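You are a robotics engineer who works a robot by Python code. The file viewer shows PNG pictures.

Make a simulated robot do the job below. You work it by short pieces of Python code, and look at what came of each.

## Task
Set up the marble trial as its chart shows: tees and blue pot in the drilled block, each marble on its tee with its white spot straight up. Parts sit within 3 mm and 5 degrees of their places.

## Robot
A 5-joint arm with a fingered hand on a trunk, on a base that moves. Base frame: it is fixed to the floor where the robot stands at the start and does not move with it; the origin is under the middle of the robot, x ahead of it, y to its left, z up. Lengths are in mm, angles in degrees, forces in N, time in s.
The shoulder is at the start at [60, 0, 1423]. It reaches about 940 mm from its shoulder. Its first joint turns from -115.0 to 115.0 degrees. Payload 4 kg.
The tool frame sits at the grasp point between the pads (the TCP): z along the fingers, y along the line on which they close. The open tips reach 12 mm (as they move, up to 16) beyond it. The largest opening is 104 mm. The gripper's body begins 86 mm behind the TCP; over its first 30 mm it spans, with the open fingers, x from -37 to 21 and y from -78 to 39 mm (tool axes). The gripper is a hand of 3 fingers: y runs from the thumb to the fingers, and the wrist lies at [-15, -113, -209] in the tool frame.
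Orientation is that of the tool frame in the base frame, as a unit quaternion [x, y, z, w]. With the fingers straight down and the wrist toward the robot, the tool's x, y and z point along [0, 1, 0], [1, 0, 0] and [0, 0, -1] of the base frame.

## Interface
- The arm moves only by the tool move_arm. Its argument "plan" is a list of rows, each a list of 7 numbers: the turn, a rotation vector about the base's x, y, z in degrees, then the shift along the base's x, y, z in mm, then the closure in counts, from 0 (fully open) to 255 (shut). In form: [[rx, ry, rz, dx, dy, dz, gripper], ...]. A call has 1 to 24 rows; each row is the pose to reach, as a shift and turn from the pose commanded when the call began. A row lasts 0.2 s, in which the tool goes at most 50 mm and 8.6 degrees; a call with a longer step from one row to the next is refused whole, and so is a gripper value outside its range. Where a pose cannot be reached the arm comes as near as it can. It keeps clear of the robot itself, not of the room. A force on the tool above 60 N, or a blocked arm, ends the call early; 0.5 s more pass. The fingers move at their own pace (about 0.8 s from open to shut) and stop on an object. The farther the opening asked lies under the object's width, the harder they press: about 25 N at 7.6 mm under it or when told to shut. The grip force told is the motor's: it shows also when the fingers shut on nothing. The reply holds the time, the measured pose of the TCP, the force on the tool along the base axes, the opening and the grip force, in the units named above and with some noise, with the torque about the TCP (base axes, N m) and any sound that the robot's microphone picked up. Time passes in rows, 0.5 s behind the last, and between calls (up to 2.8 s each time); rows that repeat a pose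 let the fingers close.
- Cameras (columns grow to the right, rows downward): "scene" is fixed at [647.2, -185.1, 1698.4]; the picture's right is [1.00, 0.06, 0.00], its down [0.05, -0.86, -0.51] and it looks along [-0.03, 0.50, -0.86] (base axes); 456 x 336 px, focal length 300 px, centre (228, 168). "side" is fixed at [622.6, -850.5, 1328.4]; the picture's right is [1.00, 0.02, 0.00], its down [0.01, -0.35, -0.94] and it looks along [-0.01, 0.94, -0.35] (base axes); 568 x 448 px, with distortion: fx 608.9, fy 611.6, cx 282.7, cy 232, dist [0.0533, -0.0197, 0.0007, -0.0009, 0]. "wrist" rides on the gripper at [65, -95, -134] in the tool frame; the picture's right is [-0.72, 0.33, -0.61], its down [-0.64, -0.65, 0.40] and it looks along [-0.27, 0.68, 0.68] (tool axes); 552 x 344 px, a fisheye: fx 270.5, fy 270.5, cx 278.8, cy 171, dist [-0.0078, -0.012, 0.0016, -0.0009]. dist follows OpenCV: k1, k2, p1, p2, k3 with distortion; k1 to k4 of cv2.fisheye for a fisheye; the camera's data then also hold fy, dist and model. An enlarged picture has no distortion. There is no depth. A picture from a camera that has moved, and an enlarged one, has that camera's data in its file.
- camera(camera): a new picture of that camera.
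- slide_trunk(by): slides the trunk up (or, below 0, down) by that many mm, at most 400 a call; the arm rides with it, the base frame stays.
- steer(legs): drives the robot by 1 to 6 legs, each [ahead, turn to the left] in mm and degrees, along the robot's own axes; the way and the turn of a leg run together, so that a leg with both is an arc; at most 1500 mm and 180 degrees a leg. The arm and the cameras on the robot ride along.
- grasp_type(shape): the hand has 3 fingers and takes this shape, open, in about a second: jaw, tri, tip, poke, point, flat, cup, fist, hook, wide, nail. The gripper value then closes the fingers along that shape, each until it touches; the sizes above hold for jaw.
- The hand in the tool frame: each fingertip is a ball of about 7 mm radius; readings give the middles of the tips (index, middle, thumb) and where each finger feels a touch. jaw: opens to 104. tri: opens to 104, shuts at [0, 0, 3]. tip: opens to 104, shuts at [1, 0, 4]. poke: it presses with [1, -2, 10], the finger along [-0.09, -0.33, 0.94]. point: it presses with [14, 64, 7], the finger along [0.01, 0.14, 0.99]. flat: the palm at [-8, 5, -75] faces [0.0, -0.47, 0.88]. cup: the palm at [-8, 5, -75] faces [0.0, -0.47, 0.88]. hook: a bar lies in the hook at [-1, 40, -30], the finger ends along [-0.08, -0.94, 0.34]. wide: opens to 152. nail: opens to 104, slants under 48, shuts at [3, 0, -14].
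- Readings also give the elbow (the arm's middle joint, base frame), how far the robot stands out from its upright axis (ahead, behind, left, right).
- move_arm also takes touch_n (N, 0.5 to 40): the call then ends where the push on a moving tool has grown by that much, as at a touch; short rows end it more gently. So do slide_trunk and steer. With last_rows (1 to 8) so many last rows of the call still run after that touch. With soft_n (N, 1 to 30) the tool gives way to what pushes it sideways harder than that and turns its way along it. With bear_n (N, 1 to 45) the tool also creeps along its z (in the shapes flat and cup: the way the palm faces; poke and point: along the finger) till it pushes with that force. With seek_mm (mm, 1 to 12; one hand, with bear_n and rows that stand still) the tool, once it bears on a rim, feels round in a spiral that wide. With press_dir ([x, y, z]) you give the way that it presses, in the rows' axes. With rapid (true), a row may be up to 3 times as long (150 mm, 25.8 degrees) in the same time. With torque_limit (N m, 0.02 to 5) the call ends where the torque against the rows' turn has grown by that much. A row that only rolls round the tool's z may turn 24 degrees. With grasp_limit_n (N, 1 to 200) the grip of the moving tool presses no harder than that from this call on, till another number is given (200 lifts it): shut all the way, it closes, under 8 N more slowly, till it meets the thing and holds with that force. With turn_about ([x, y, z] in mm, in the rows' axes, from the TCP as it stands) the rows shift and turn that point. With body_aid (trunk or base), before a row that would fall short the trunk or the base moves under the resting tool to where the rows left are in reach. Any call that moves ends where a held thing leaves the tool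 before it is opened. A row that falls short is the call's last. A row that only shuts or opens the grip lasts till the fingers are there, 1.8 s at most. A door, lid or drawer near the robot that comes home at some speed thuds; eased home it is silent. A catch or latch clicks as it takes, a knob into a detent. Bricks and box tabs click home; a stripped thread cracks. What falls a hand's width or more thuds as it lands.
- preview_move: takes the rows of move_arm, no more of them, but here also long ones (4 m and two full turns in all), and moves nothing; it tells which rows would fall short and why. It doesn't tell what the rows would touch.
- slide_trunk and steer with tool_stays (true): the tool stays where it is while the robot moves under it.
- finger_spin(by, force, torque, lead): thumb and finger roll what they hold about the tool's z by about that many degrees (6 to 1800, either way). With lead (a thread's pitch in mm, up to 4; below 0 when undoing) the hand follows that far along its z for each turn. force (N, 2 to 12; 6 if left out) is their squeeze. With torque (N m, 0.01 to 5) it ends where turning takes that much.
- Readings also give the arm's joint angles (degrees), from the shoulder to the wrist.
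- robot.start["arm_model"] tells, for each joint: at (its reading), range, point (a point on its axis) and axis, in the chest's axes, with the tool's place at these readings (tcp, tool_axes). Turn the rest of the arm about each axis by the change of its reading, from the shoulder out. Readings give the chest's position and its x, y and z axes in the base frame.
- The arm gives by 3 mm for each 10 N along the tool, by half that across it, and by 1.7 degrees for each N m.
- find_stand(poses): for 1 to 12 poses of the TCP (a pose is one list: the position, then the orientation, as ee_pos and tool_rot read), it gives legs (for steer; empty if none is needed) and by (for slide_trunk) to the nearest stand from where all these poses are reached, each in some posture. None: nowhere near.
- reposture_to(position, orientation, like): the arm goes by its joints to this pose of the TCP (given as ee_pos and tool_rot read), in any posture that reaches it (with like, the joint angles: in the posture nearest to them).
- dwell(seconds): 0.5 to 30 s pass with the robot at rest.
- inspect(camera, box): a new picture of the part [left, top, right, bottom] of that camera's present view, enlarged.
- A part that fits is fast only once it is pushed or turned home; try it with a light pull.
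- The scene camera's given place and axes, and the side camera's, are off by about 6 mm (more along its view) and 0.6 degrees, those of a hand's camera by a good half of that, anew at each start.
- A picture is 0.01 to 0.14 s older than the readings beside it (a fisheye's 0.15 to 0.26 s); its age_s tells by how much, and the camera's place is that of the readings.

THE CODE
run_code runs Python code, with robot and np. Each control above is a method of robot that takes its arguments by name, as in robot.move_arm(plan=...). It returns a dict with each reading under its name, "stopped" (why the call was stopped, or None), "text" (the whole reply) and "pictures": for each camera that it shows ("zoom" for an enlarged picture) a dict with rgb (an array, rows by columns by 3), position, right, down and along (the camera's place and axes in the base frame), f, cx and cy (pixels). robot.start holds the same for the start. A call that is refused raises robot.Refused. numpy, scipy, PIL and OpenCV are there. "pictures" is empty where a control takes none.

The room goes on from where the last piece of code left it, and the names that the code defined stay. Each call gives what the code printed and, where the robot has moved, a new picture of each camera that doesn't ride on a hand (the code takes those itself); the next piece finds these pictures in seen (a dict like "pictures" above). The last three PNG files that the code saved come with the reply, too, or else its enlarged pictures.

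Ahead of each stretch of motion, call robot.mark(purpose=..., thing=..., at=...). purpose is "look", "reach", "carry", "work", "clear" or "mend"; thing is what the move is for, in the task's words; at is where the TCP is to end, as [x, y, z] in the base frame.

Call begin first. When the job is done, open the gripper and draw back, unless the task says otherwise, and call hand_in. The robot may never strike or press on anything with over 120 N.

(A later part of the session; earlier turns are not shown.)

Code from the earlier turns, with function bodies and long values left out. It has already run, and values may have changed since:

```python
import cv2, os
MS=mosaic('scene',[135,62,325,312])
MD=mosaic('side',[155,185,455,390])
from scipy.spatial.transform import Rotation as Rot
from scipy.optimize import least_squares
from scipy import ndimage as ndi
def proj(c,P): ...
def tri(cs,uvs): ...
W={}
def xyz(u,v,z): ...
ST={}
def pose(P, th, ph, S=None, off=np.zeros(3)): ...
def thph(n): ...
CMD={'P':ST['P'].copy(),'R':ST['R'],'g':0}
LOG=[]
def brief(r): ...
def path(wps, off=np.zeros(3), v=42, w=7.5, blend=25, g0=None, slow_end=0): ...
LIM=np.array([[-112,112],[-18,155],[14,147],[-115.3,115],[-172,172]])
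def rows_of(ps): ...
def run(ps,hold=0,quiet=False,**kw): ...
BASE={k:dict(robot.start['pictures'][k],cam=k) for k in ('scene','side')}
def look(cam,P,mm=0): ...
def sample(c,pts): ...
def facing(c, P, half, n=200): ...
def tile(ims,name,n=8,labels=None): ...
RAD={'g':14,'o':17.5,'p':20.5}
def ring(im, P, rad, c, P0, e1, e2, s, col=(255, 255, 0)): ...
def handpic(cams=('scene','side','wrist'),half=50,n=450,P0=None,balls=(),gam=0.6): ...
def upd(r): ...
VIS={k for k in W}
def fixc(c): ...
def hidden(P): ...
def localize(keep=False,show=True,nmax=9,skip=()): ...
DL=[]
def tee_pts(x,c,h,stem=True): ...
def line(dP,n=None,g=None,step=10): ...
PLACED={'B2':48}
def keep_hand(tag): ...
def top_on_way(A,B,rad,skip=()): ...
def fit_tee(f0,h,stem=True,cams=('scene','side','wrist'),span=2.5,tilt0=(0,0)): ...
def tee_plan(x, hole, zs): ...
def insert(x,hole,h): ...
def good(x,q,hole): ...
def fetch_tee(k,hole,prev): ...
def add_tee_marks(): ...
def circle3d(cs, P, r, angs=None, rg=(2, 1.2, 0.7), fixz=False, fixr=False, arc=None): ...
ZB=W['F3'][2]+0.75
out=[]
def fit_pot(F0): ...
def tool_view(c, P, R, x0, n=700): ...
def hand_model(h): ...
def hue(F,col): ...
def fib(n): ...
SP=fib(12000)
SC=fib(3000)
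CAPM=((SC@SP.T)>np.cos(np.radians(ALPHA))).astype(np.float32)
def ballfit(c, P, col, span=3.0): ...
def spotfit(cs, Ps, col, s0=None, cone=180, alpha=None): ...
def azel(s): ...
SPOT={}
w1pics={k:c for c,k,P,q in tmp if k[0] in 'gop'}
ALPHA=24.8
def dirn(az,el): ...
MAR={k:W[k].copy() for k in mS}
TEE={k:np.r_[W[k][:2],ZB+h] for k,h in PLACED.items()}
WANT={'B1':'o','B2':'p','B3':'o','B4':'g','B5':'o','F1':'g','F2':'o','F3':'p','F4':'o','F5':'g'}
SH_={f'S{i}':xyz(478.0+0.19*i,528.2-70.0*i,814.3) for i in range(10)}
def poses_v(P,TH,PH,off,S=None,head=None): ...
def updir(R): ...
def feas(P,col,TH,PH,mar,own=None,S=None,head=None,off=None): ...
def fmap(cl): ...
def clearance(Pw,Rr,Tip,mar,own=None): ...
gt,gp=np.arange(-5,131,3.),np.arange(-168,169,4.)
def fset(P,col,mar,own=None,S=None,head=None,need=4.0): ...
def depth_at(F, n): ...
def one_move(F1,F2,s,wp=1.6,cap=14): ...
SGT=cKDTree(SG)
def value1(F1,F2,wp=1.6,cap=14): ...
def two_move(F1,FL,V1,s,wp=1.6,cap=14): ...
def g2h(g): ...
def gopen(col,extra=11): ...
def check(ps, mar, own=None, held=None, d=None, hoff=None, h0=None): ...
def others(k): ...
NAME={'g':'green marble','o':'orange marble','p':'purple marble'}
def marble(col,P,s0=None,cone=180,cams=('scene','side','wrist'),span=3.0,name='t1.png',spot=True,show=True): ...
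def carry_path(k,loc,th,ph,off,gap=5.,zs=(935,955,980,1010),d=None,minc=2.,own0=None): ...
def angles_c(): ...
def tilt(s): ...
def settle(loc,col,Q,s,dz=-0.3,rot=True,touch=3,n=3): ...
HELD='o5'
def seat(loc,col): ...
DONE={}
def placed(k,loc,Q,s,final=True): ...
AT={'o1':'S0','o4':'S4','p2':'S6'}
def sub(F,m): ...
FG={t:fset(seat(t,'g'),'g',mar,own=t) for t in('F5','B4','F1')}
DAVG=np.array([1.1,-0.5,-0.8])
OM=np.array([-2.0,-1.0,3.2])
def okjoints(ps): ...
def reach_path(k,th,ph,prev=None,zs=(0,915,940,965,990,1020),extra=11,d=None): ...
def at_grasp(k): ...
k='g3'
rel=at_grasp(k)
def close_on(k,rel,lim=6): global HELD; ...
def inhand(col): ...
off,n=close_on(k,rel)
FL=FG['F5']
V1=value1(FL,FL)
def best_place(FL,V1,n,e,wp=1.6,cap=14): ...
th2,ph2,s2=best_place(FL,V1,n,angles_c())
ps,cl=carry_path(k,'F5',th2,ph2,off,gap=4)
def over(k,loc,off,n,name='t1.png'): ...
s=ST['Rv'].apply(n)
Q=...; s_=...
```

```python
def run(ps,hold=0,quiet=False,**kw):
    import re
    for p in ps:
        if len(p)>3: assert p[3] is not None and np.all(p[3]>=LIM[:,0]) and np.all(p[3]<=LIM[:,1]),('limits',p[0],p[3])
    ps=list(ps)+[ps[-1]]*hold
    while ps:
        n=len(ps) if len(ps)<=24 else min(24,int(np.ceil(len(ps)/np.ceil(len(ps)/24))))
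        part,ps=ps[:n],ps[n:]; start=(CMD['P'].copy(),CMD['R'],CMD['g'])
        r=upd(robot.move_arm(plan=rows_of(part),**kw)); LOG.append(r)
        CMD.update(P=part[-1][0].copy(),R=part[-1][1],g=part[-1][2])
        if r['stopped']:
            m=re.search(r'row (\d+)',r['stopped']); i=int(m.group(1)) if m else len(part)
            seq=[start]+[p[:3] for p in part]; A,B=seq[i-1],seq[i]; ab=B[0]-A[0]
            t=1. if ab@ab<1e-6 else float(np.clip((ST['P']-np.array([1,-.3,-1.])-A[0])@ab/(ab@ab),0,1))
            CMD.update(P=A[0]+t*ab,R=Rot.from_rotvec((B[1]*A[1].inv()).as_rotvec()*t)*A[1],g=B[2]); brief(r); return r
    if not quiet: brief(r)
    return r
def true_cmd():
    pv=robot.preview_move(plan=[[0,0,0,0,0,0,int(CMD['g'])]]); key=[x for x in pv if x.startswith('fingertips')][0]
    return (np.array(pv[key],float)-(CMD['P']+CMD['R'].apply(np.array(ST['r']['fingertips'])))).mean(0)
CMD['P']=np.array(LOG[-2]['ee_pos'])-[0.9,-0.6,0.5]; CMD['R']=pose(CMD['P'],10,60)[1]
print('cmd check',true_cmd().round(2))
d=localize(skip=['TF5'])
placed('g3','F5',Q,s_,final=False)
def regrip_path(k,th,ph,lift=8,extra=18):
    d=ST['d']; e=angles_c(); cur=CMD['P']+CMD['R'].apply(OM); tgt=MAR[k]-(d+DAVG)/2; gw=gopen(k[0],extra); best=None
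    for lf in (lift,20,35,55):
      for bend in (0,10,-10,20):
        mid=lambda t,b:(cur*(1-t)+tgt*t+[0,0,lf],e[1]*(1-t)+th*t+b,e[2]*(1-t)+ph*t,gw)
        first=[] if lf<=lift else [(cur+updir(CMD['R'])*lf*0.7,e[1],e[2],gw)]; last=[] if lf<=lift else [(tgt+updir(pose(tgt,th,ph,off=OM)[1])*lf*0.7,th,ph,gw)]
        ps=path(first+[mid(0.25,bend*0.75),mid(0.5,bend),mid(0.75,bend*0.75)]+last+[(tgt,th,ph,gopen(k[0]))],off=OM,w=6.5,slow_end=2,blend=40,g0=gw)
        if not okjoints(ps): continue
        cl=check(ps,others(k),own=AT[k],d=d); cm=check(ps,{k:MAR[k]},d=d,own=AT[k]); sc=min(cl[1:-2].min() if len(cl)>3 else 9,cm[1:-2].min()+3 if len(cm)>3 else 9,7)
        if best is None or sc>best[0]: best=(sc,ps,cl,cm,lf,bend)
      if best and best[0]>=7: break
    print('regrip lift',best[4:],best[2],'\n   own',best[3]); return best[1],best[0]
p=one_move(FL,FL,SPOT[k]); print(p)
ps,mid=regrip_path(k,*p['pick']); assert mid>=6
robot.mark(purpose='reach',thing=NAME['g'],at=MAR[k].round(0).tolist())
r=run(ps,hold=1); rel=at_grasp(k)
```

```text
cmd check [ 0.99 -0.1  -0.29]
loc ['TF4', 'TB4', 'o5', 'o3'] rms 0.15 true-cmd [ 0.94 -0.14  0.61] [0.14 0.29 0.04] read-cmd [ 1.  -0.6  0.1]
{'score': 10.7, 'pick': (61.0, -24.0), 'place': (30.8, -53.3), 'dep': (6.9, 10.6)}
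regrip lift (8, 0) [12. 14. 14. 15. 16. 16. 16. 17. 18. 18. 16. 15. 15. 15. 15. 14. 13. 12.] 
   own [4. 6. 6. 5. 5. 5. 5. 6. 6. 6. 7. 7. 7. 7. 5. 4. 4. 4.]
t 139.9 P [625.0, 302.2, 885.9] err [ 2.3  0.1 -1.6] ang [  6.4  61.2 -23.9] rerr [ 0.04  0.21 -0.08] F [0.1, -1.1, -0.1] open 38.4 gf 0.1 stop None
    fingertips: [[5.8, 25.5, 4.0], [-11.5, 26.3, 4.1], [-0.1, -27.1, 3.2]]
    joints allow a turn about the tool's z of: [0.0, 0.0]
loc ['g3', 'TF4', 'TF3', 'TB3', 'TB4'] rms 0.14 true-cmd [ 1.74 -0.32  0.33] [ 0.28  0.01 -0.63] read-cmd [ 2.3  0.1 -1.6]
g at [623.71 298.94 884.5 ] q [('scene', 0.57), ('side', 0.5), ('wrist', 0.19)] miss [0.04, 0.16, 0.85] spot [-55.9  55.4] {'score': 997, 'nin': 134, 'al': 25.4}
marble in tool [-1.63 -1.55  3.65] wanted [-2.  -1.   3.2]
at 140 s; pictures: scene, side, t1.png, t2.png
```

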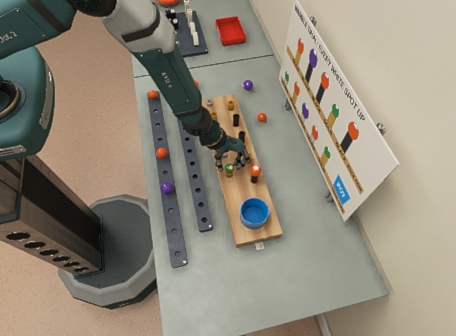

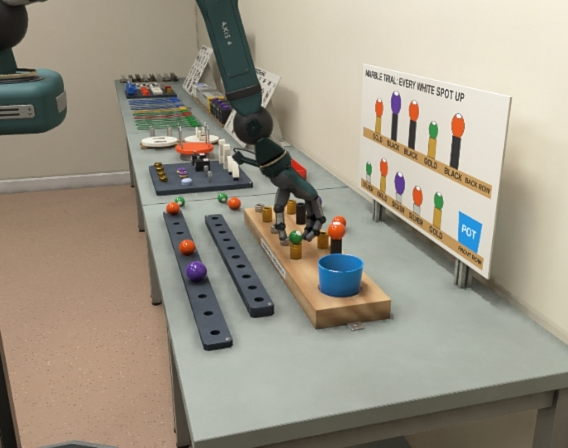

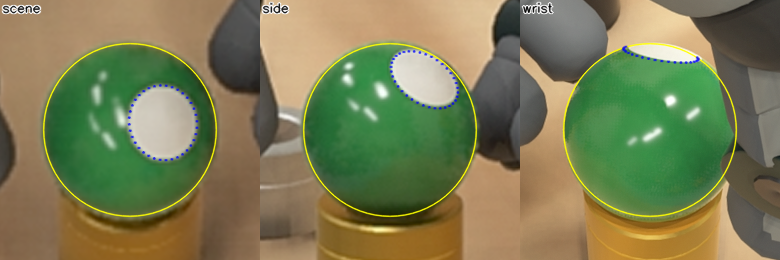

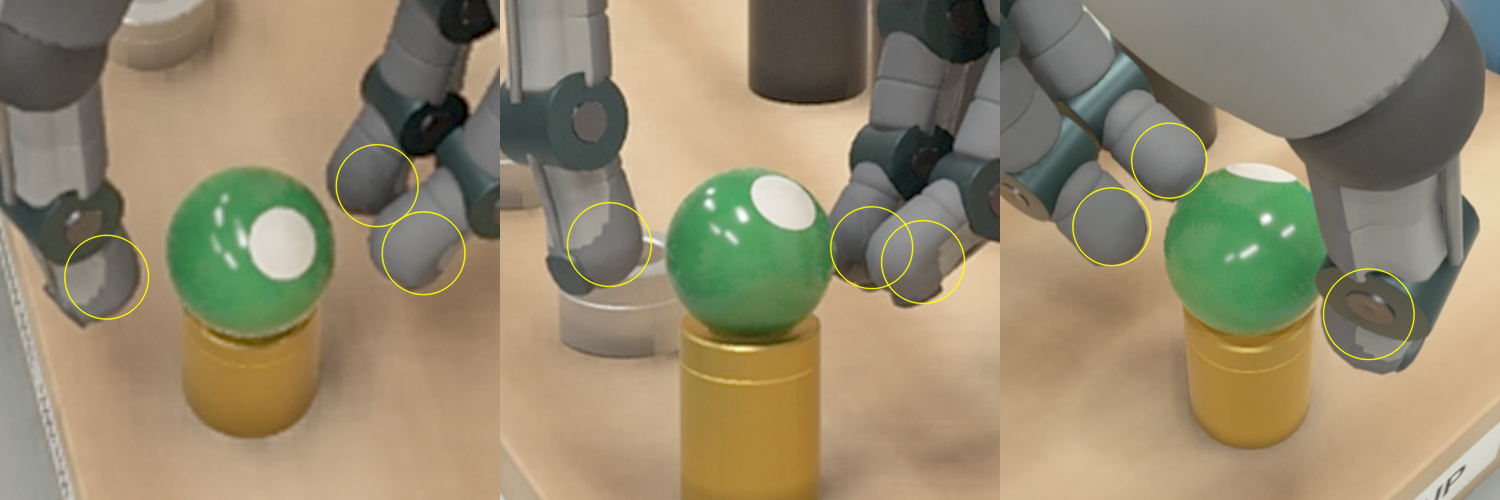

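```python
def turn_path(k,loc,th,ph,off,gap=4.):
    d=(ST['d']+DAVG)/2; e=angles_c(); cur=CMD['P']+CMD['R'].apply(off); tgt=seat(loc,k[0])+[0,0,gap]-d; best=None
    for lf in (3,15,30,50):
      for bend in (0,10,-10,20):
        mid=lambda t,b:(tgt+[0,0,lf],e[1]*(1-t)+th*t+b,e[2]*(1-t)+ph*t,255)
        ps=path([(cur+[0,0,gap+2+(lf>3)*8],e[1],e[2],255),mid(0.25,bend*.75),mid(0.5,bend),mid(0.75,bend*.75),(tgt+[0,0,2+(lf>3)*8],th,ph,255),(tgt,th,ph,255)],off=off,w=6.5,slow_end=2,blend=30)
        ps=[(CMD['P']+[0,0,gap],CMD['R'],255,ps[0][3])]+[p if (p[0]+p[1].apply(off))[2]>cur[2]+gap-0.5 or i>3 else (p[0]+[0,0,cur[2]+gap-(p[0]+p[1].apply(off))[2]],)+tuple(p[1:]) for i,p in enumerate(ps)]
        if not okjoints(ps): continue
        cl=check(ps,others(k),own=loc,held=k[0],d=d,hoff=off); sc=min(cl[1:-1].min(),5)
        if best is None or sc>best[0]: best=(sc,ps,cl,lf,bend)
      if best and best[0]>=5: break
    print('turn',best[3:],best[2]); return best[1],best[0]
MAR[k]=ST['m']['Ps'][0].copy(); SPOT[k]=dirn(-55.9,55.4)
off,n=close_on(k,rel)
th2,ph2=thph(n); print(th2,ph2,depth_at(FL,n[None])[0])
ps,mid=turn_path(k,'F5',th2,ph2,off); assert mid>=4
robot.mark(purpose='work',thing=NAME['g'],at=seat('F5','g').round(0).tolist())
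r=run(ps,hold=1)
Q,s=over(k,'F5',off,n)
```

```text
t 141.4 P [625.2, 302.3, 886.2] err [ 2.5  0.2 -1.3] ang [  6.4  61.2 -23.9] rerr [ 0.04  0.21 -0.08] F [0.1, -0.2, 0.0] open 24.0 gf 4.8 stop None
    mean force: [0.03, -0.02, 0.24]
    fingertips: [[5.8, 18.5, 4.2], [-10.8, 17.8, 3.8], [0.9, -20.8, 3.0]]
    touch: [[4.2, 13.0, 4.0], [-9.8, 14.6, 3.3], [-1.3, -14.5, 3.3]]
    joints allow a turn about the tool's z of: [0.0, 0.0]
g at [623.67 299.16 884.41] q [('scene', 0.5), ('side', 0.48), ('wrist', 0.1)] miss [0.02, 0.02, 0.11] spot [-56.3  53.7] {'score': 918, 'nin': 102, 'al': 25.7}
turned 1.7
in tool [-1.97 -1.08  3.28]
30.49220746965604 -53.391187945901656 [10.47092428]
turn (3, 0) [ 4.  7.  9.  9. 10. 10. 10.  9.  9.  7.]
t 143.8 P [620.2, 302.4, 890.2] err [-0.   0.1 -0. ] ang [  8.5  30.5 -53.2] rerr [ 0.16  0.02 -0.15] F [0.5, 0.2, -1.0] open 23.5 gf 5.8 stop None
    fingertips: [[6.1, 18.1, 2.4], [-10.8, 17.8, 3.8], [0.9, -20.8, 3.0]]
    touch: [[2.8, 13.1, 4.1], [-8.6, 12.6, 4.2], [-0.7, -14.4, 4.2]]
    joints allow a turn about the tool's z of: [0.0, 0.0]
loc [] rms 0.00 true-cmd [-0.04  0.25 -0.58] [ 0.19  0.02 -0.15] read-cmd [-0.   0.1 -0. ]
g at [623.91 299.76 889.57] q [('scene', 0.5), ('side', 0.32), ('wrist', 0.17)] miss [0.09, 0.22, 1.14] spot [-163.7   88. ] {'score': 786, 'nin': 103, 'al': 25.9}
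  fixed cameras alone [ 0.05 -0.02  0.2 ]
off seat [0.42 0.79 5.23] tilt [-1.9 -0.6] expected (array([-101.6,   89.8]), 1.9) in tool [-2.4  -1.13  3.09]
at 144 s; pictures: scene, side, t1.png, t2.png
```

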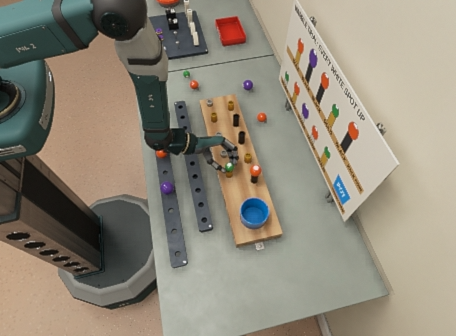

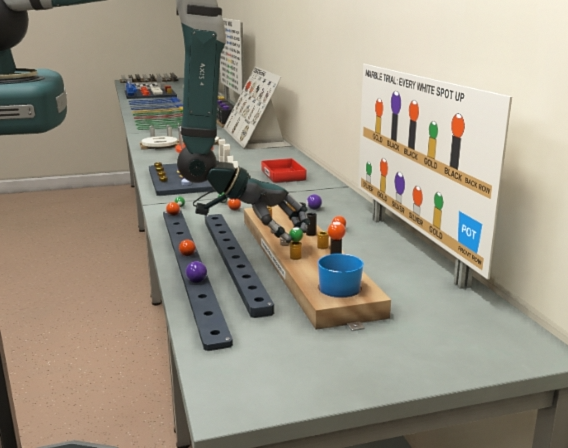

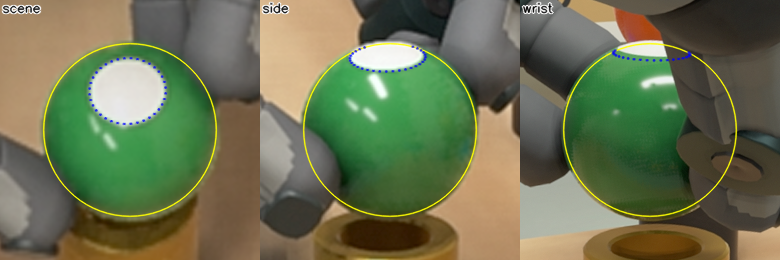

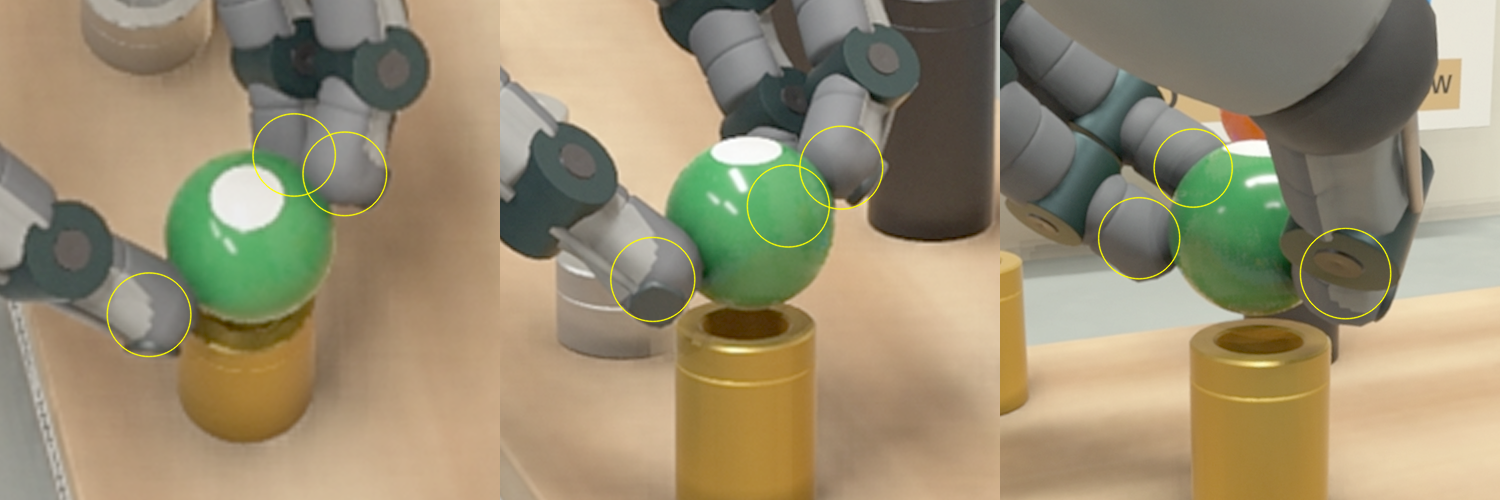

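```python
UP=np.array([0,0,1.])
def remeasure(k,loc,s0,cone=15,name='t1.png'):
    d=localize(skip=['T'+loc],show=False); nl=DL[-1][5]
    Q,s=marble(k[0],seat(loc,k[0]),s0,cone,span=1.8,name=name,show=False); m=ST['m']; qs={c['cam']:f[1] for c,f in zip(m['cs'],m['fs'])}
    if qs.get('scene',0)>0.2 and qs.get('side',0)>0.15: Q,s=marble(k[0],Q,s0,cone,cams=('scene','side'),span=1.2,name=None,show=False)
    print('   ',k,'on',loc,'off seat',(Q-seat(loc,k[0])).round(2),'tilt',tilt(s),'azel',azel(s),ST['m']['inf'],{a:round(b,2) for a,b in qs.items()},'marks',nl)
    return Q,s
def lean(s): return np.degrees(np.arccos(min(1,s[2])))
def release(k,loc,s):
    robot.mark(purpose='clear',thing=NAME[k[0]],at=CMD['P'].round(0).tolist())
    run([(CMD['P'],CMD['R'],gopen(k[0]))],quiet=True)
    Q,s=remeasure(k,loc,s,20); tile(handpic(n=500,P0=Q,half=42),'t2.png'); return Q,s
robot.mark(purpose='carry',thing=NAME['g'],at=seat('F5','g').round(0).tolist())
r=settle('F5','g',Q,s,dz=-0.4,n=2)
Q,s=remeasure(k,'F5',UP); e_=Q-seat('F5','g')
if np.linalg.norm(e_[:2])<0.6 and e_[2]<0.7 and lean(s)<1.8: Q,s=release(k,'F5',s)
```

```text
to 32.3 -54.4 [5. 2.]
t 144.8 P [619.9, 300.5, 883.6] err [ 0.1 -1.  -1.1] ang [  8.5  32.4 -54.4] rerr [-0.07  0.12  0.05] F [-0.4, 0.6, 0.1] open 23.5 gf 6.3 stop None
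    fingertips: [[6.1, 18.1, 2.4], [-10.9, 17.9, 3.2], [0.9, -20.8, 3.0]]
    touch: [[2.9, 13.5, 4.2], [-8.3, 12.9, 3.5], [-0.8, -14.0, 4.2]]
    joints allow a turn about the tool's z of: [0.0, 0.0]
    g3 on F5 off seat [ 0.24 -0.29  0.21] tilt [0.  1.3] azel [88.6 88.7] {'score': 715, 'nin': 109, 'al': 26.0} {'scene': 0.51, 'side': 0.37, 'wrist': 0.17} marks 0
    g3 on F5 off seat [-0.19  0.05 -0.16] tilt [-0.9  4.1] azel [102.4  85.9] {'score': 685, 'nin': 102, 'al': 25.9} {'scene': 0.59, 'side': 0.41, 'wrist': 0.2} marks 0
at 146 s; pictures: scene, side, t1.png, t2.png
```

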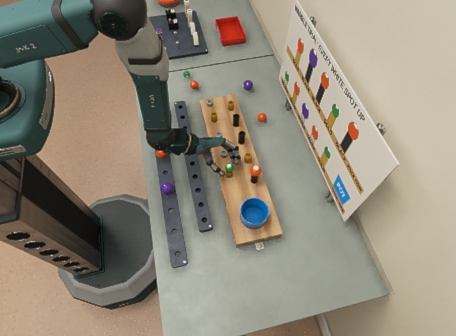

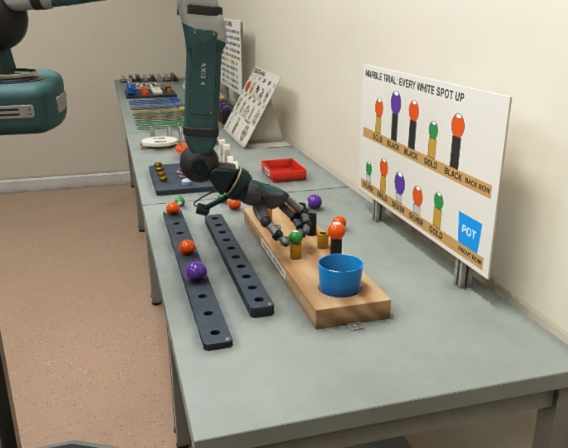

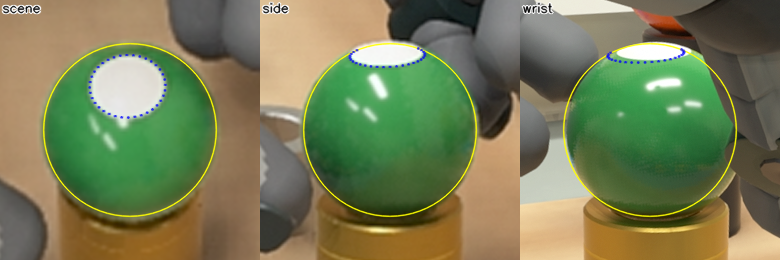

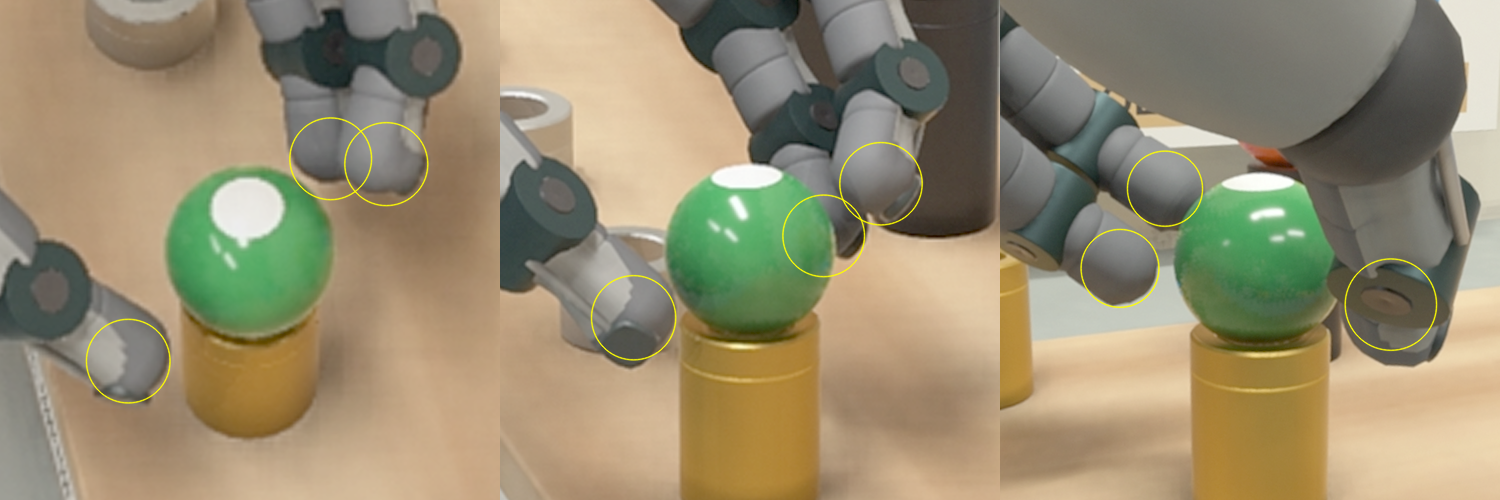

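```python
def avg_look(cam,P,mm,n=4):
    cs=[look(cam,P,mm) for _ in range(n)]
    if cs[0] is None: return None
    c=dict(cs[0]); c['rgb']=np.mean([x['rgb'].astype(np.float32) for x in cs],0).round().astype(np.uint8); return c
def big(cs,Ps,col,s,al=ALPHA,n=600,name='t1.png',rho=1.0):
    ims=[]; r=RAD[col]; e1_=np.cross(s,[0.3,0.5,0.81]); e1_/=np.linalg.norm(e1_); e2_=np.cross(s,e1_)
    for c,P in zip(cs,Ps):
        cc=fixc(c); im,e1,e2,sc_=facing(cc,P,r*1.25,n); im=np.ascontiguousarray(im)
        for a_ in np.linspace(0,2*np.pi,60,endpoint=False):
            ring(im,P+(np.cos(a_)*e1+np.sin(a_)*e2)*r/np.sqrt(1-(r/np.linalg.norm(P-cc['position']))**2),0.05,cc,P,e1,e2,sc_,(255,255,0))
            D=np.cos(np.radians(al))*s+np.sin(np.radians(al))*(np.cos(a_)*e1_+np.sin(a_)*e2_); ring(im,P+r*rho*D,0.04,cc,P,e1,e2,sc_,(0,0,255))
        ims.append(im)
    tile(ims,name)
cs=[avg_look(cam,Q,56) for cam in('scene','side','wrist')]
fs=[ballfit(c,Q,'g',1.5) for c in cs]; Ps=[f[0] for f in fs]; print([(round(f[1],2),round(f[3],2)) for f in fs])
for c,P in zip(cs,Ps):
    s1,inf,_=spotfit([c],[P],'g',s,15); inf.pop('seen'); print(c['cam'],tilt(s1),inf,(P-Q).round(2))
big(cs,Ps,'g',s)
c5=[avg_look(cam,MAR['o5'],70) for cam in('scene','side')]; P5=[ballfit(c,MAR['o5'],'o',1.5)[0] for c in c5]
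for c,P in zip(c5,P5):
    s1,inf,_=spotfit([c],[P],'o',UP,15); inf.pop('seen'); print(c['cam'],tilt(s1),inf)
big(c5,P5,'o',SPOT['o5'],name='t2.png')
```

```text
[(0.6, 0.08), (0.48, 0.21), (0.26, -0.24)]
scene [-1.1  3.3] {'score': 480, 'nin': 67, 'al': 26.1} [-0.04  0.03  0.02]
side [-1.3  3.7] {'score': 203, 'nin': 41, 'al': 24.7} [ 0.04 -0.   -0.01]
wrist [-1.4  0.7] {'score': 132, 'nin': 33, 'al': 24.8} [-0.38 -1.01 -1.22]
scene [0.  0.3] {'score': 518, 'nin': 65, 'al': 25.4}
side [0.2 0.8] {'score': 209, 'nin': 42, 'al': 24.4}
at 146 s; pictures: t1.png, t2.png
```

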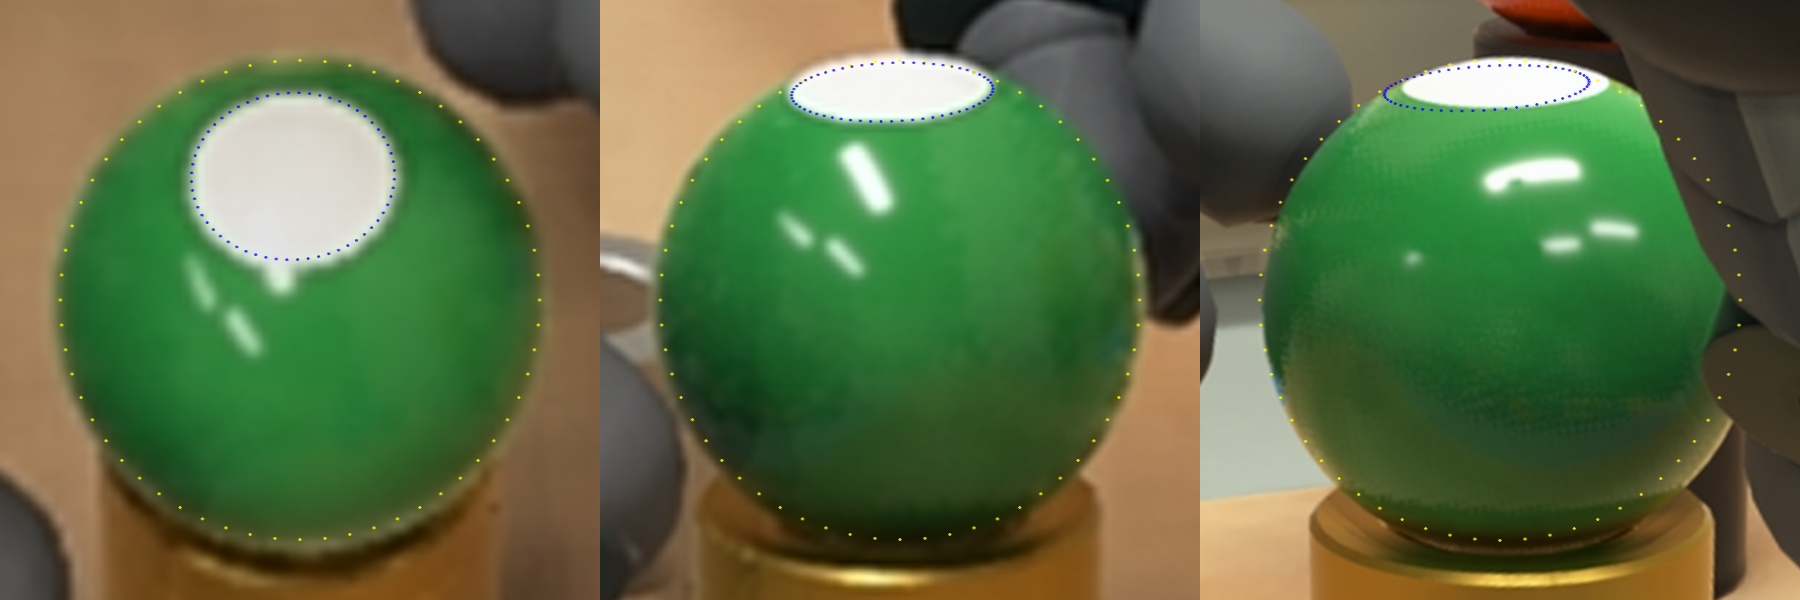

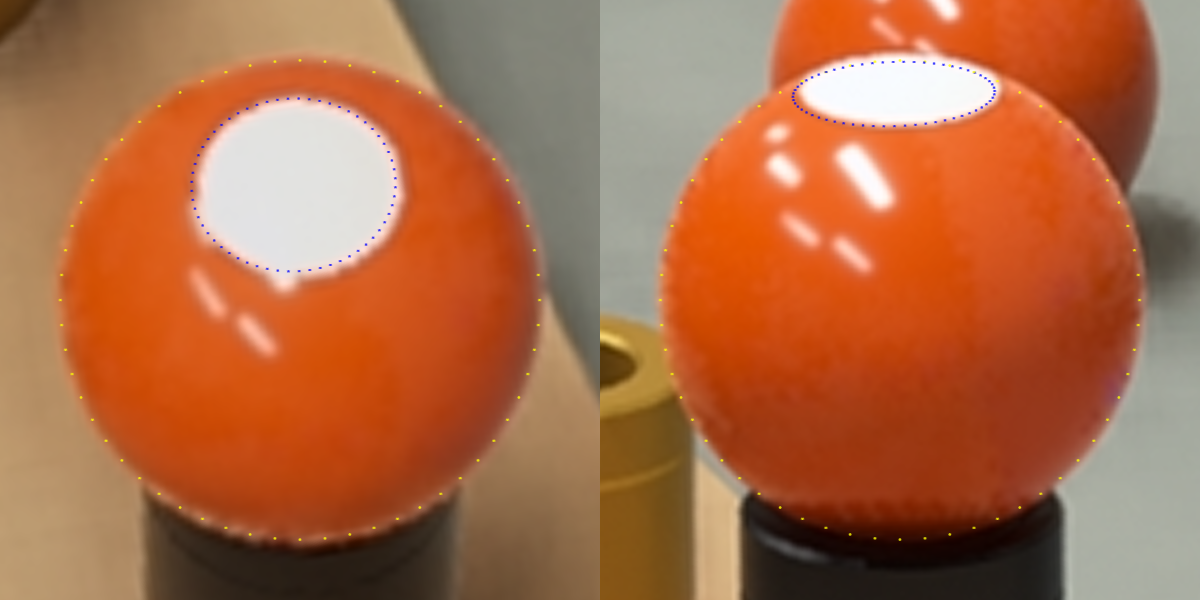

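```python
_ballfit0=ballfit
def limb(c,P,col,r,free=False,bands=(0.9,0.55,0.4)):
    cc=fixc(c); D=np.linalg.norm(P-cc['position']); ra=r/np.sqrt(1-(r/D)**2); dr=0
    a=np.linspace(0,2*np.pi,180,endpoint=False); n=np.arange(180)
    for bd in bands:
        d=(P-cc['position'])/D; e1=np.cross(d,UP); e1/=np.linalg.norm(e1); e2=np.cross(d,e1); rad=np.cos(a)[:,None]*e1+np.sin(a)[:,None]*e2
        t=ra+dr+np.arange(-3,2.01,0.05); F=sample(cc,P+rad[:,None,:]*t[None,:,None]).astype(np.float32)
        F=ndi.gaussian_filter(F,(0.8,0,0),mode=('wrap','nearest','nearest'))
        Hh=hue(F,col); inside=(Hh[:,5:30].mean(1)>0.3)&(Hh[:,35:45].mean(1)>0.1)&(Hh[:,80:].mean(1)<0.9*Hh[:,5:30].mean(1))
        g=np.linalg.norm(np.gradient(ndi.gaussian_filter1d(F,1.5,axis=1),axis=1),axis=2)/0.05
        m=int(bd/0.05); gg=g[:,60-m:61+m]; i=gg.argmax(1); ok=inside&(i>0)&(i<2*m)
        st=gg[n,i]; wt=np.clip(st/60,0,1)**1.5*ok; Q=np.stack([np.cos(a),np.sin(a)],-1)*t[60-m+i][:,None]
        if ok.sum()<20: return P,0.,None,0.
        o=least_squares(lambda x:np.r_[(np.linalg.norm(Q-x[:2],axis=1)-ra-x[2])*wt,x[2]*(0.1 if free else 30)],[0,0,dr],loss='cauchy',f_scale=0.07)
        P=P+o.x[0]*e1+o.x[1]*e2; dr=o.x[2]
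    inl=ok&(np.abs(np.linalg.norm(Q-o.x[:2],axis=1)-ra-dr)<0.2); N=np.stack([np.cos(a),np.sin(a)],-1)[inl]*np.sqrt(wt[inl])[:,None]
    return P,(np.linalg.eigvalsh(N.T@N/90)[0] if inl.sum()>3 else 0.),None,dr
R0S=dict(RAD)
for kk in w1pics:
    print(kk,[round(R0S[kk[0]]+limb(c,_ballfit0(c,[W[kk]][0],kk[0])[0],kk[0],R0S[kk[0]]+0.3,True)[3]+0.3,2) for c in(MS,MD,w1pics[kk])],end='; ')
print('\ng3',[round(14.3+limb(c,P,'g',14.3,True)[3],2) for c,P in zip(cs,Ps)],'o5',[round(17.8+limb(c,P,'o',17.8,True)[3],2) for c,P in zip(c5,P5)])
```

```text
g1 [14.24, 14.28, 14.24]; g2 [14.23, 14.21, 14.21]; o1 [17.64, 17.65, 17.67]; o2 [17.57, 17.57, 17.55]; p1 [20.86, 20.72, 20.78]; o3 [17.61, 17.53, 17.62]; o4 [17.91, 17.8, 17.72]; p2 [21.1, 20.82, 20.91]; 
g3 [14.43, 14.3, 14.55] o5 [17.54, 17.73]
at 146 s; pictures: none, as the robot has not moved
```

```python
RAD.update(g=14.3,o=17.68,p=20.88); ALPHA=24.6
def ballfit(c,P,col,span=3.0):
    keep=RAD[col]; RAD[col]=R0S[col]+0.1
    try: P1,q1,im,dr=_ballfit0(c,P,col,span)
    finally: RAD[col]=keep
    if q1<0.03: return P1,q1,im,dr
    P2,q2,_,_=limb(c,P1,col,keep)
    return (P2,q2,im,0.) if q2>0.05 else (P1,q1*0.4,im,dr)
for cs_,Q_,col,s_ in ((cs,Q,'g',s),(c5,MAR['o5'],'o',UP)):
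    fs=[ballfit(c,Q_,col,1.5) for c in cs_]; Pq=[f[0] for f in fs]
    for c,f in zip(cs_,fs):
        s1,inf,_=spotfit([c],[f[0]],col,s_,15); inf.pop('seen'); print(col,c['cam'],round(f[1],2),tilt(s1),inf,(f[0]-Q_).round(2))
    s1,inf,_=spotfit(cs_,Pq,col,s_,15); print(' all',tilt(s1),tri([fixc(c) for c in cs_[:2]],[proj(fixc(c),P) for c,P in zip(cs_[:2],Pq)]))
    big(cs_,Pq,col,s1,name='t1.png' if col=='g' else 't2.png')
print(TEE['F5'],TEE['B5'])
for t_ in('F5','B5'):
    x,q,ims=fit_tee(np.r_[TEE[t_][:2],ZB],PLACED[t_],stem=False,cams=('scene','side'),span=0.7); print(t_,x.round(2),q)
```

```text
g scene 0.67 [-1.3  4.3] {'score': 498, 'nin': 68, 'al': 25.6} [ 0.07 -0.27 -0.16]
g side 0.51 [-1.5  2.7] {'score': 214, 'nin': 41, 'al': 24.4} [ 0.01 -0.05 -0.12]
g wrist 0.33 [-0.3  1.1] {'score': 116, 'nin': 34, 'al': 24.3} [-0.52 -1.41 -1.63]
 all [-1.2  3.9] (array([623.39763722, 298.64509005, 884.37408469]), [0.0323328040062929, 0.032332804006315136])
o scene 0.51 [-1.   0.9] {'score': 515, 'nin': 64, 'al': 25.2} [0.01 0.07 0.04]
o side 0.5 [-0.5 -0.2] {'score': 226, 'nin': 42, 'al': 24.4} [-0.34 -0.07 -0.25]
 all [-0.8  0.8] (array([704.35951241, 282.68414371, 904.08521911]), [0.17495234827234166, 0.17495234827227413])
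[623.54407776 298.95549863 871.86852503] [704.35088356 282.61751622 887.86852503]
F5 [623.32 298.92 839.52   0.02  -0.22] 0.898876404494382
B5 [704.39 283.09 839.85   2.23  -0.35] 0.9203539823008849
at 146 s; pictures: t1.png, t2.png
```

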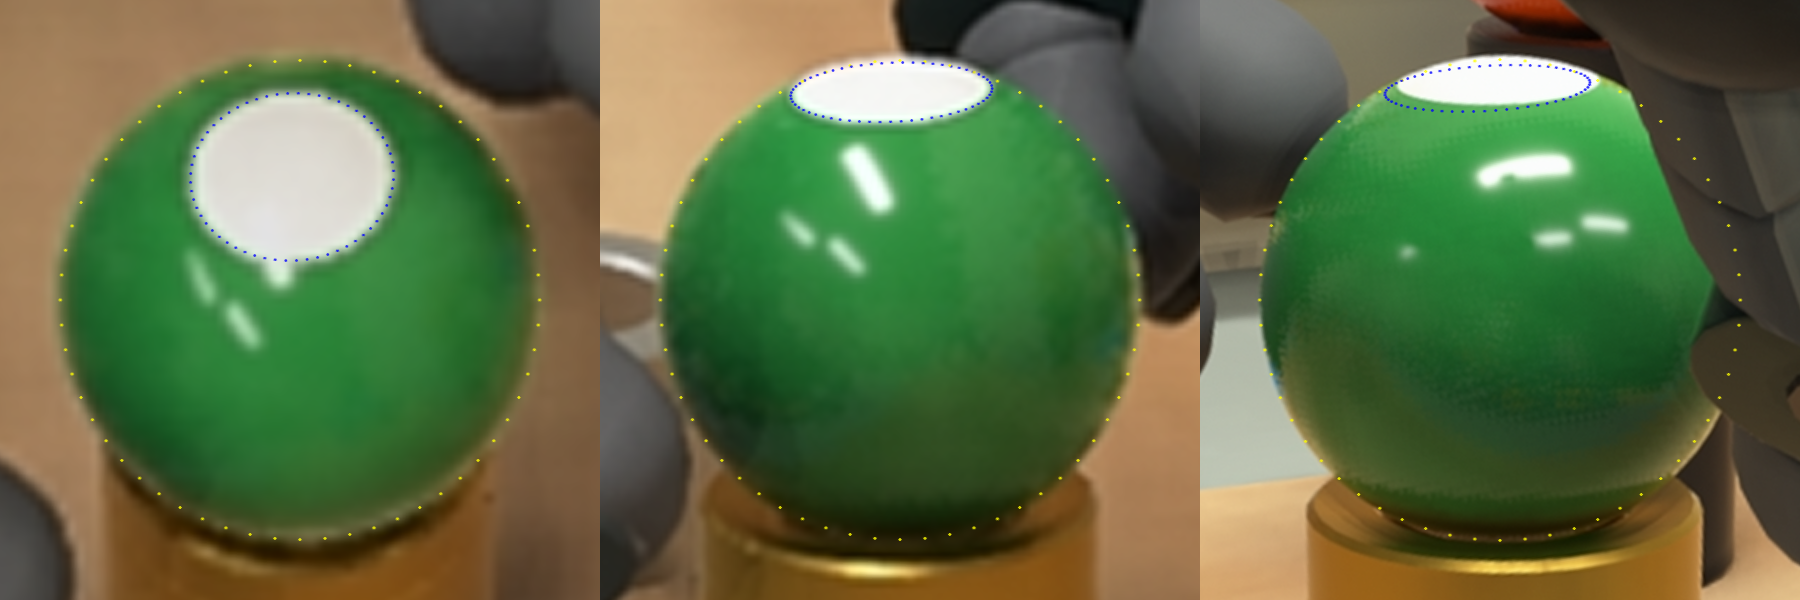

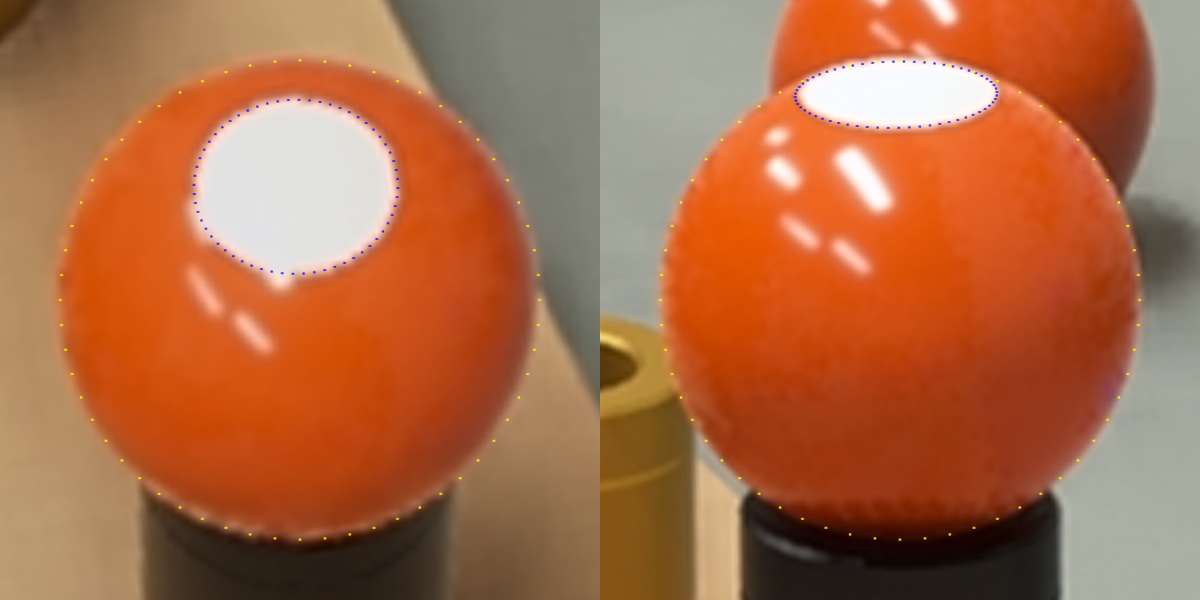

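```python
def spot_edges(cs,Ps,col,s,al=None,rho=1.0):
    # rays to the spot's rim, with sub-pixel edges at half brightness
    al=ALPHA if al is None else al; r=RAD[col]; out=[]
    e1=np.cross(s,[0.3,0.5,0.81]); e1/=np.linalg.norm(e1); e2=np.cross(s,e1); A=np.linspace(0,2*np.pi,90,endpoint=False); n=np.arange(90)
    rad_=np.cos(A)[:,None]*e1+np.sin(A)[:,None]*e2; Dn=np.cos(np.radians(al))*s+np.sin(np.radians(al))*rad_; Tn=np.cross(s,rad_)
    for c,P in zip(cs,Ps):
        cc=fixc(c); X0=P+r*rho*Dn; vd=cc['position']-X0; vd/=np.linalg.norm(vd,axis=1,keepdims=True); cv_=(vd*Dn).sum(1)
        N=np.cross(Tn,vd); N/=np.linalg.norm(N,axis=1,keepdims=True); N*=np.sign((N*(np.cross(Tn,Dn))).sum(1)*np.sign((np.cross(Tn,Dn)*rad_).sum(1)))[:,None]
        t=np.arange(-1.6,1.61,0.04); F=sample(cc,X0[:,None]+N[:,None]*t[None,:,None]).astype(np.float32); Hh=hue(F,col); lo=F[...,{'g':0,'o':2,'p':1}[col]]
        Y=F@np.array([.3,.59,.11]); g=-np.gradient(ndi.gaussian_filter1d(Y,2.5,axis=1),axis=1)[:,18:-18]; i=g.argmax(1)+18
        inn=Hh[n,np.maximum(i-16,0)]; outr=Hh[n,np.minimum(i+16,80)]
        ok=(cv_>0.22)&(i>18)&(i<62)&(inn<0.3)&(outr>0.45)&(Y[n,np.maximum(i-16,0)]>1.25*Y[n,np.minimum(i+16,80)])&(Y[n,np.maximum(i-16,0)]>90)
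        out.append((cc['position'],P,(X0+N*t[i][:,None])[ok],A[ok],N[ok],c['cam'],e1,e2))
    return out
def spot_res(E,col,s,al,rho,bloom):
    r=RAD[col]; res=[]
    for C,P,Xe,A,N,cam,e1,e2 in E:
        f1=e1-s*(e1@s); f1/=np.linalg.norm(f1); f2=np.cross(s,f1)
        Xm=P+r*rho*(np.cos(np.radians(al))*s+np.sin(np.radians(al))*(np.cos(A)[:,None]*f1+np.sin(A)[:,None]*f2))
        res.append(((Xe-Xm)*N).sum(1)-bloom[cam])
    return res
sets=[]
for cs_,Q_,col,s_ in [(cs,Q,'g',s),(c5,MAR['o5'],'o',SPOT['o5'])]+[([MS,MD]+([w1pics[j]] if j in w1pics else []),Wj,j[0],sj) for j,Wj,sj in(('g1',W['g1'],SPOT['g1']),('g2',W['g2'],SPOT['g2']),('p1',W['p1'],SPOT['p1']),('o5',xyz(864.4,-135.3,820.2),dirn(-112,14)),('g3',xyz(549.7,-241.8,816.7),dirn(-28,9)))]:
    Pq=[ballfit(c,Q_,col,1.5)[0] for c in cs_]; s1=spotfit(cs_,Pq,col,s_,15)[0]; sets.append((spot_edges(cs_,Pq,col,s1),col,s1))
def mk(s,x):
    e1=np.cross(s,[0.3,0.5,0.81]); e1/=np.linalg.norm(e1); q=s+np.radians(x[0])*e1+np.radians(x[1])*np.cross(s,e1); return q/np.linalg.norm(q)
def f(x):
    bl=dict(scene=x[2],side=x[3],wrist=0.02)
    return np.concatenate([np.concatenate(spot_res(E,col,mk(s1,x[4+2*i:6+2*i]),x[0],x[1],bl)) for i,(E,col,s1) in enumerate(sets)])
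o=least_squares(f,np.r_[24.6,1,0,0,np.zeros(2*len(sets))],loss='cauchy',f_scale=0.1); x=o.x
print('alpha,rho,bloom',x[:4].round(3),'median res',np.median(np.abs(o.fun)).round(3))
for i,(E,col,s1) in enumerate(sets):
    s2_=mk(s1,x[4+2*i:6+2*i]); print(col,tilt(s2_),azel(s2_),[(len(e),np.median(np.abs(e)).round(2)) for e in spot_res(E,col,s2_,x[0],x[1],dict(scene=x[2],side=x[3],wrist=0.02)) if len(e)])
SPX=x[:4].copy()
```

```text
alpha,rho,bloom [24.211  1.008  0.097  0.022] median res 0.071
g [-1.5  2.8] [118.5  86.8] [(86, 0.07), (47, 0.06), (43, 0.19)]
o [-0.9  0.2] [170.  89.] [(86, 0.07), (50, 0.16)]
g [ -7.4 -82.6] [-97.4  -0.1] [(54, 0.06), (67, 0.06), (67, 0.04)]
g [  2.6 -78.8] [-87.4 -10.9] [(46, 0.04), (67, 0.06), (50, 0.04)]
p [-80.6   8.5] [171.5  -4. ] [(31, 0.1), (32, 0.09), (51, 0.08)]
o [-21.5 -63.2] [-112.3   15.3] [(55, 0.12), (88, 0.06)]
g [ 60.7 -27.4] [-27.8   9.8] [(43, 0.14), (42, 0.05)]
at 146 s; pictures: none, as the robot has not moved
```

```python
ALPHA=24.4; RHO=1.008; BLOOM=dict(scene=0.097,side=0.022,wrist=0.02)
_spotfit0=spotfit
def spotfit(cs,Ps,col,s0=None,cone=180,alpha=None):
    s,inf,ims=_spotfit0(cs,Ps,col,s0,cone)
    if inf['nin']>=10:
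        for it in range(2):
            E=spot_edges(cs,Ps,col,s,24.2,RHO)
            if sum(len(e[2]) for e in E)<15: break
            o=least_squares(lambda x:np.r_[np.concatenate(spot_res(E,col,mk(s,x),24.2,RHO,BLOOM)),x*0.02],[0,0.],loss='cauchy',f_scale=0.12); s=mk(s,o.x)
            inf['rim']=[len(e[2]) for e in E]; inf['res']=round(float(np.median(np.abs(o.fun))),2)
    return s,inf,ims
def seat(loc,col):
    r=RAD[col]
    return TEE[loc]+[0,0,np.sqrt(r*r-7.0**2)] if loc in TEE else SH_[loc]+[0,0,np.sqrt(r*r-8.3**2)-0.2]
placed('g3','F5',np.array([623.40,298.65,884.37]),mk(UP,[0,0])*0+dirn(118.5,86.8))
placed('o5','B5',np.array([704.36,282.68,904.09]),dirn(170,89))
for j in MAR:
    if j in('g3','o5'): continue
    cs_=[MS,MD]; P=tri([fixc(c) for c in cs_],[proj(fixc(c),ballfit(c,W[j],j[0],1.5)[0]) for c in cs_])[0]; print(j,(P-MAR[j]).round(2),round(P[2]-RAD[j[0]],2),end='; ')
    if j[0]!='g' or j=='g2': MAR[j]=(P+MAR[j])/2
SPOT.update(g1=dirn(-97.4,-0.1),g2=dirn(-87.4,-10.9),p1=dirn(171.5,-4))
HID=['o2','o3','o4','p2']
def coloured(c,P,col):
    cc=fixc(c); r=RAD[col]; vd=cc['position']-(P+r*SP); vd/=np.linalg.norm(vd,axis=1,keepdims=True); cs_=(vd*SP).sum(1)
    return ((hue(sample(cc,(P+r*SP)[None])[0],col)>0.45)&(cs_>0.2))
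COLD={j:np.zeros(len(SP),bool) for j in HID}
for j in HID:
    for c in (MS,MD,w1pics[j]): COLD[j]|=coloured(c,ballfit(c,MAR[j],j[0],1.5)[0],j[0])
for c,kk,P,q in out if False else []: pass
def post(j): return (CAPM@COLD[j].astype(np.float32))<25
def postpic(j):
    im=np.zeros((180,360,3),np.uint8); p=post(j)
    for s_,ok in zip(SC,p):
        a_,e_=azel(s_); cv2.circle(im,(int(180-a_),int(90-e_)),2,(0,220,0) if ok else (60,60,60),-1)
    im[90]=255; im[:,180]=255; return im
def peek(save_=True):
    ims=[];lb=[]
    for j in [j for j in HID if j not in SPOT]:
        dd=MAR[j]-BASE['wrist']['position']
        if dd@BASE['wrist']['along']<0.3*np.linalg.norm(dd) or hidden(MAR[j]): continue
        c=look('wrist',MAR[j],80)
        if c is None: continue
        P,q,_,_=ballfit(c,MAR[j],j[0],2.5)
        if q>0.1: COLD[j]|=coloured(c,P,j[0])
        im=facing(fixc(c),P,RAD[j[0]]*1.4,260)[0]; ims.append((255*(im/255.)**0.6).astype(np.uint8)); lb.append(f'{j} {azel(-dd/np.linalg.norm(dd))} {q:.2f}')
    if ims and save_: tile(ims,'t3.png',labels=lb)
peek()
tile([postpic(j) for j in HID],'t1.png',4,HID); print([post(j).mean() for j in HID])
```

```text
g1 [-0.02  0.06 -0.28] 802.25; g2 [ 0.12 -0.27  0.13] 802.64; o1 [ 0.12 -0.08 -0.24] 811.89; o2 [ 0.3  -0.62 -0.03] 802.49; p1 [ 0.1  -1.18  0.34] 802.77; o3 [ 0.18 -0.34 -0.16] 802.32; o4 [-0.56  0.17 -0.19] 811.88; p2 [-0.47  0.32 -0.85] 812.19; [0.345, 0.30566666666666664, 0.2723333333333333, 0.236]
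at 146 s; pictures: t3.png, t1.png
```

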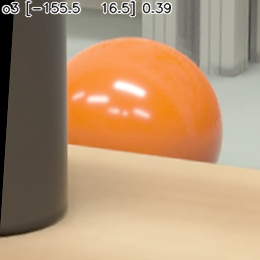

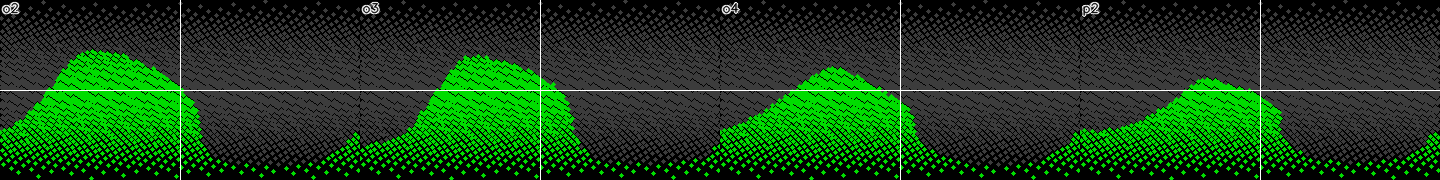

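```python
ims=[];lb=[]
todo=[t for t in sorted(TEE) if t not in DONE]
for full in (0,1):
    for t_ in todo:
        mar={j:MAR[j] for j in DONE.values()}
        if full: mar.update({WANT[x]+x:seat(x,WANT[x]) for x in todo if x!=t_})
        F=fset(seat(t_,WANT[t_]),WANT[t_],mar,own=t_); ims.append(fmap(F['all'])); lb.append(t_+(' full' if full else ''))
def fmap(cl):
    im=np.zeros((len(gt),len(gp),3),np.uint8); c=cl.reshape(len(gt),len(gp))
    im[c>-98]=(70,70,70); im[c>2]=(200,160,0); im[c>4]=(0,200,0); im[c>8]=(120,255,120)
    return im
out=[]
for im in ims:
    out.append(im)
tile([ims[i] for i in (0,1,2,3,8,9,10,11,4,5,6,7,12,13,14,15)],'t1.png',4,[lb[i] for i in (0,1,2,3,8,9,10,11,4,5,6,7,12,13,14,15)])
```

```text
Traceback (most recent call last):
  File "code67", line 8, in <module>
    F=fset(seat(t_,WANT[t_]),WANT[t_],mar,own=t_); ims.append(fmap(F['all'])); lb.append(t_+(' full' if full else ''))
                                                              ~~~~^^^^^^^^^^
  File "code43", line 10, in fmap
    for p in(-90,0,90): im[:,int((p+165)/3*3+1)]=(255,255,255)
                        ~~^^^^^^^^^^^^^^^^^^^^^^
IndexError: index 256 is out of bounds for axis 1 with size 255
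at 146 s; pictures: none, as the robot has not moved
```

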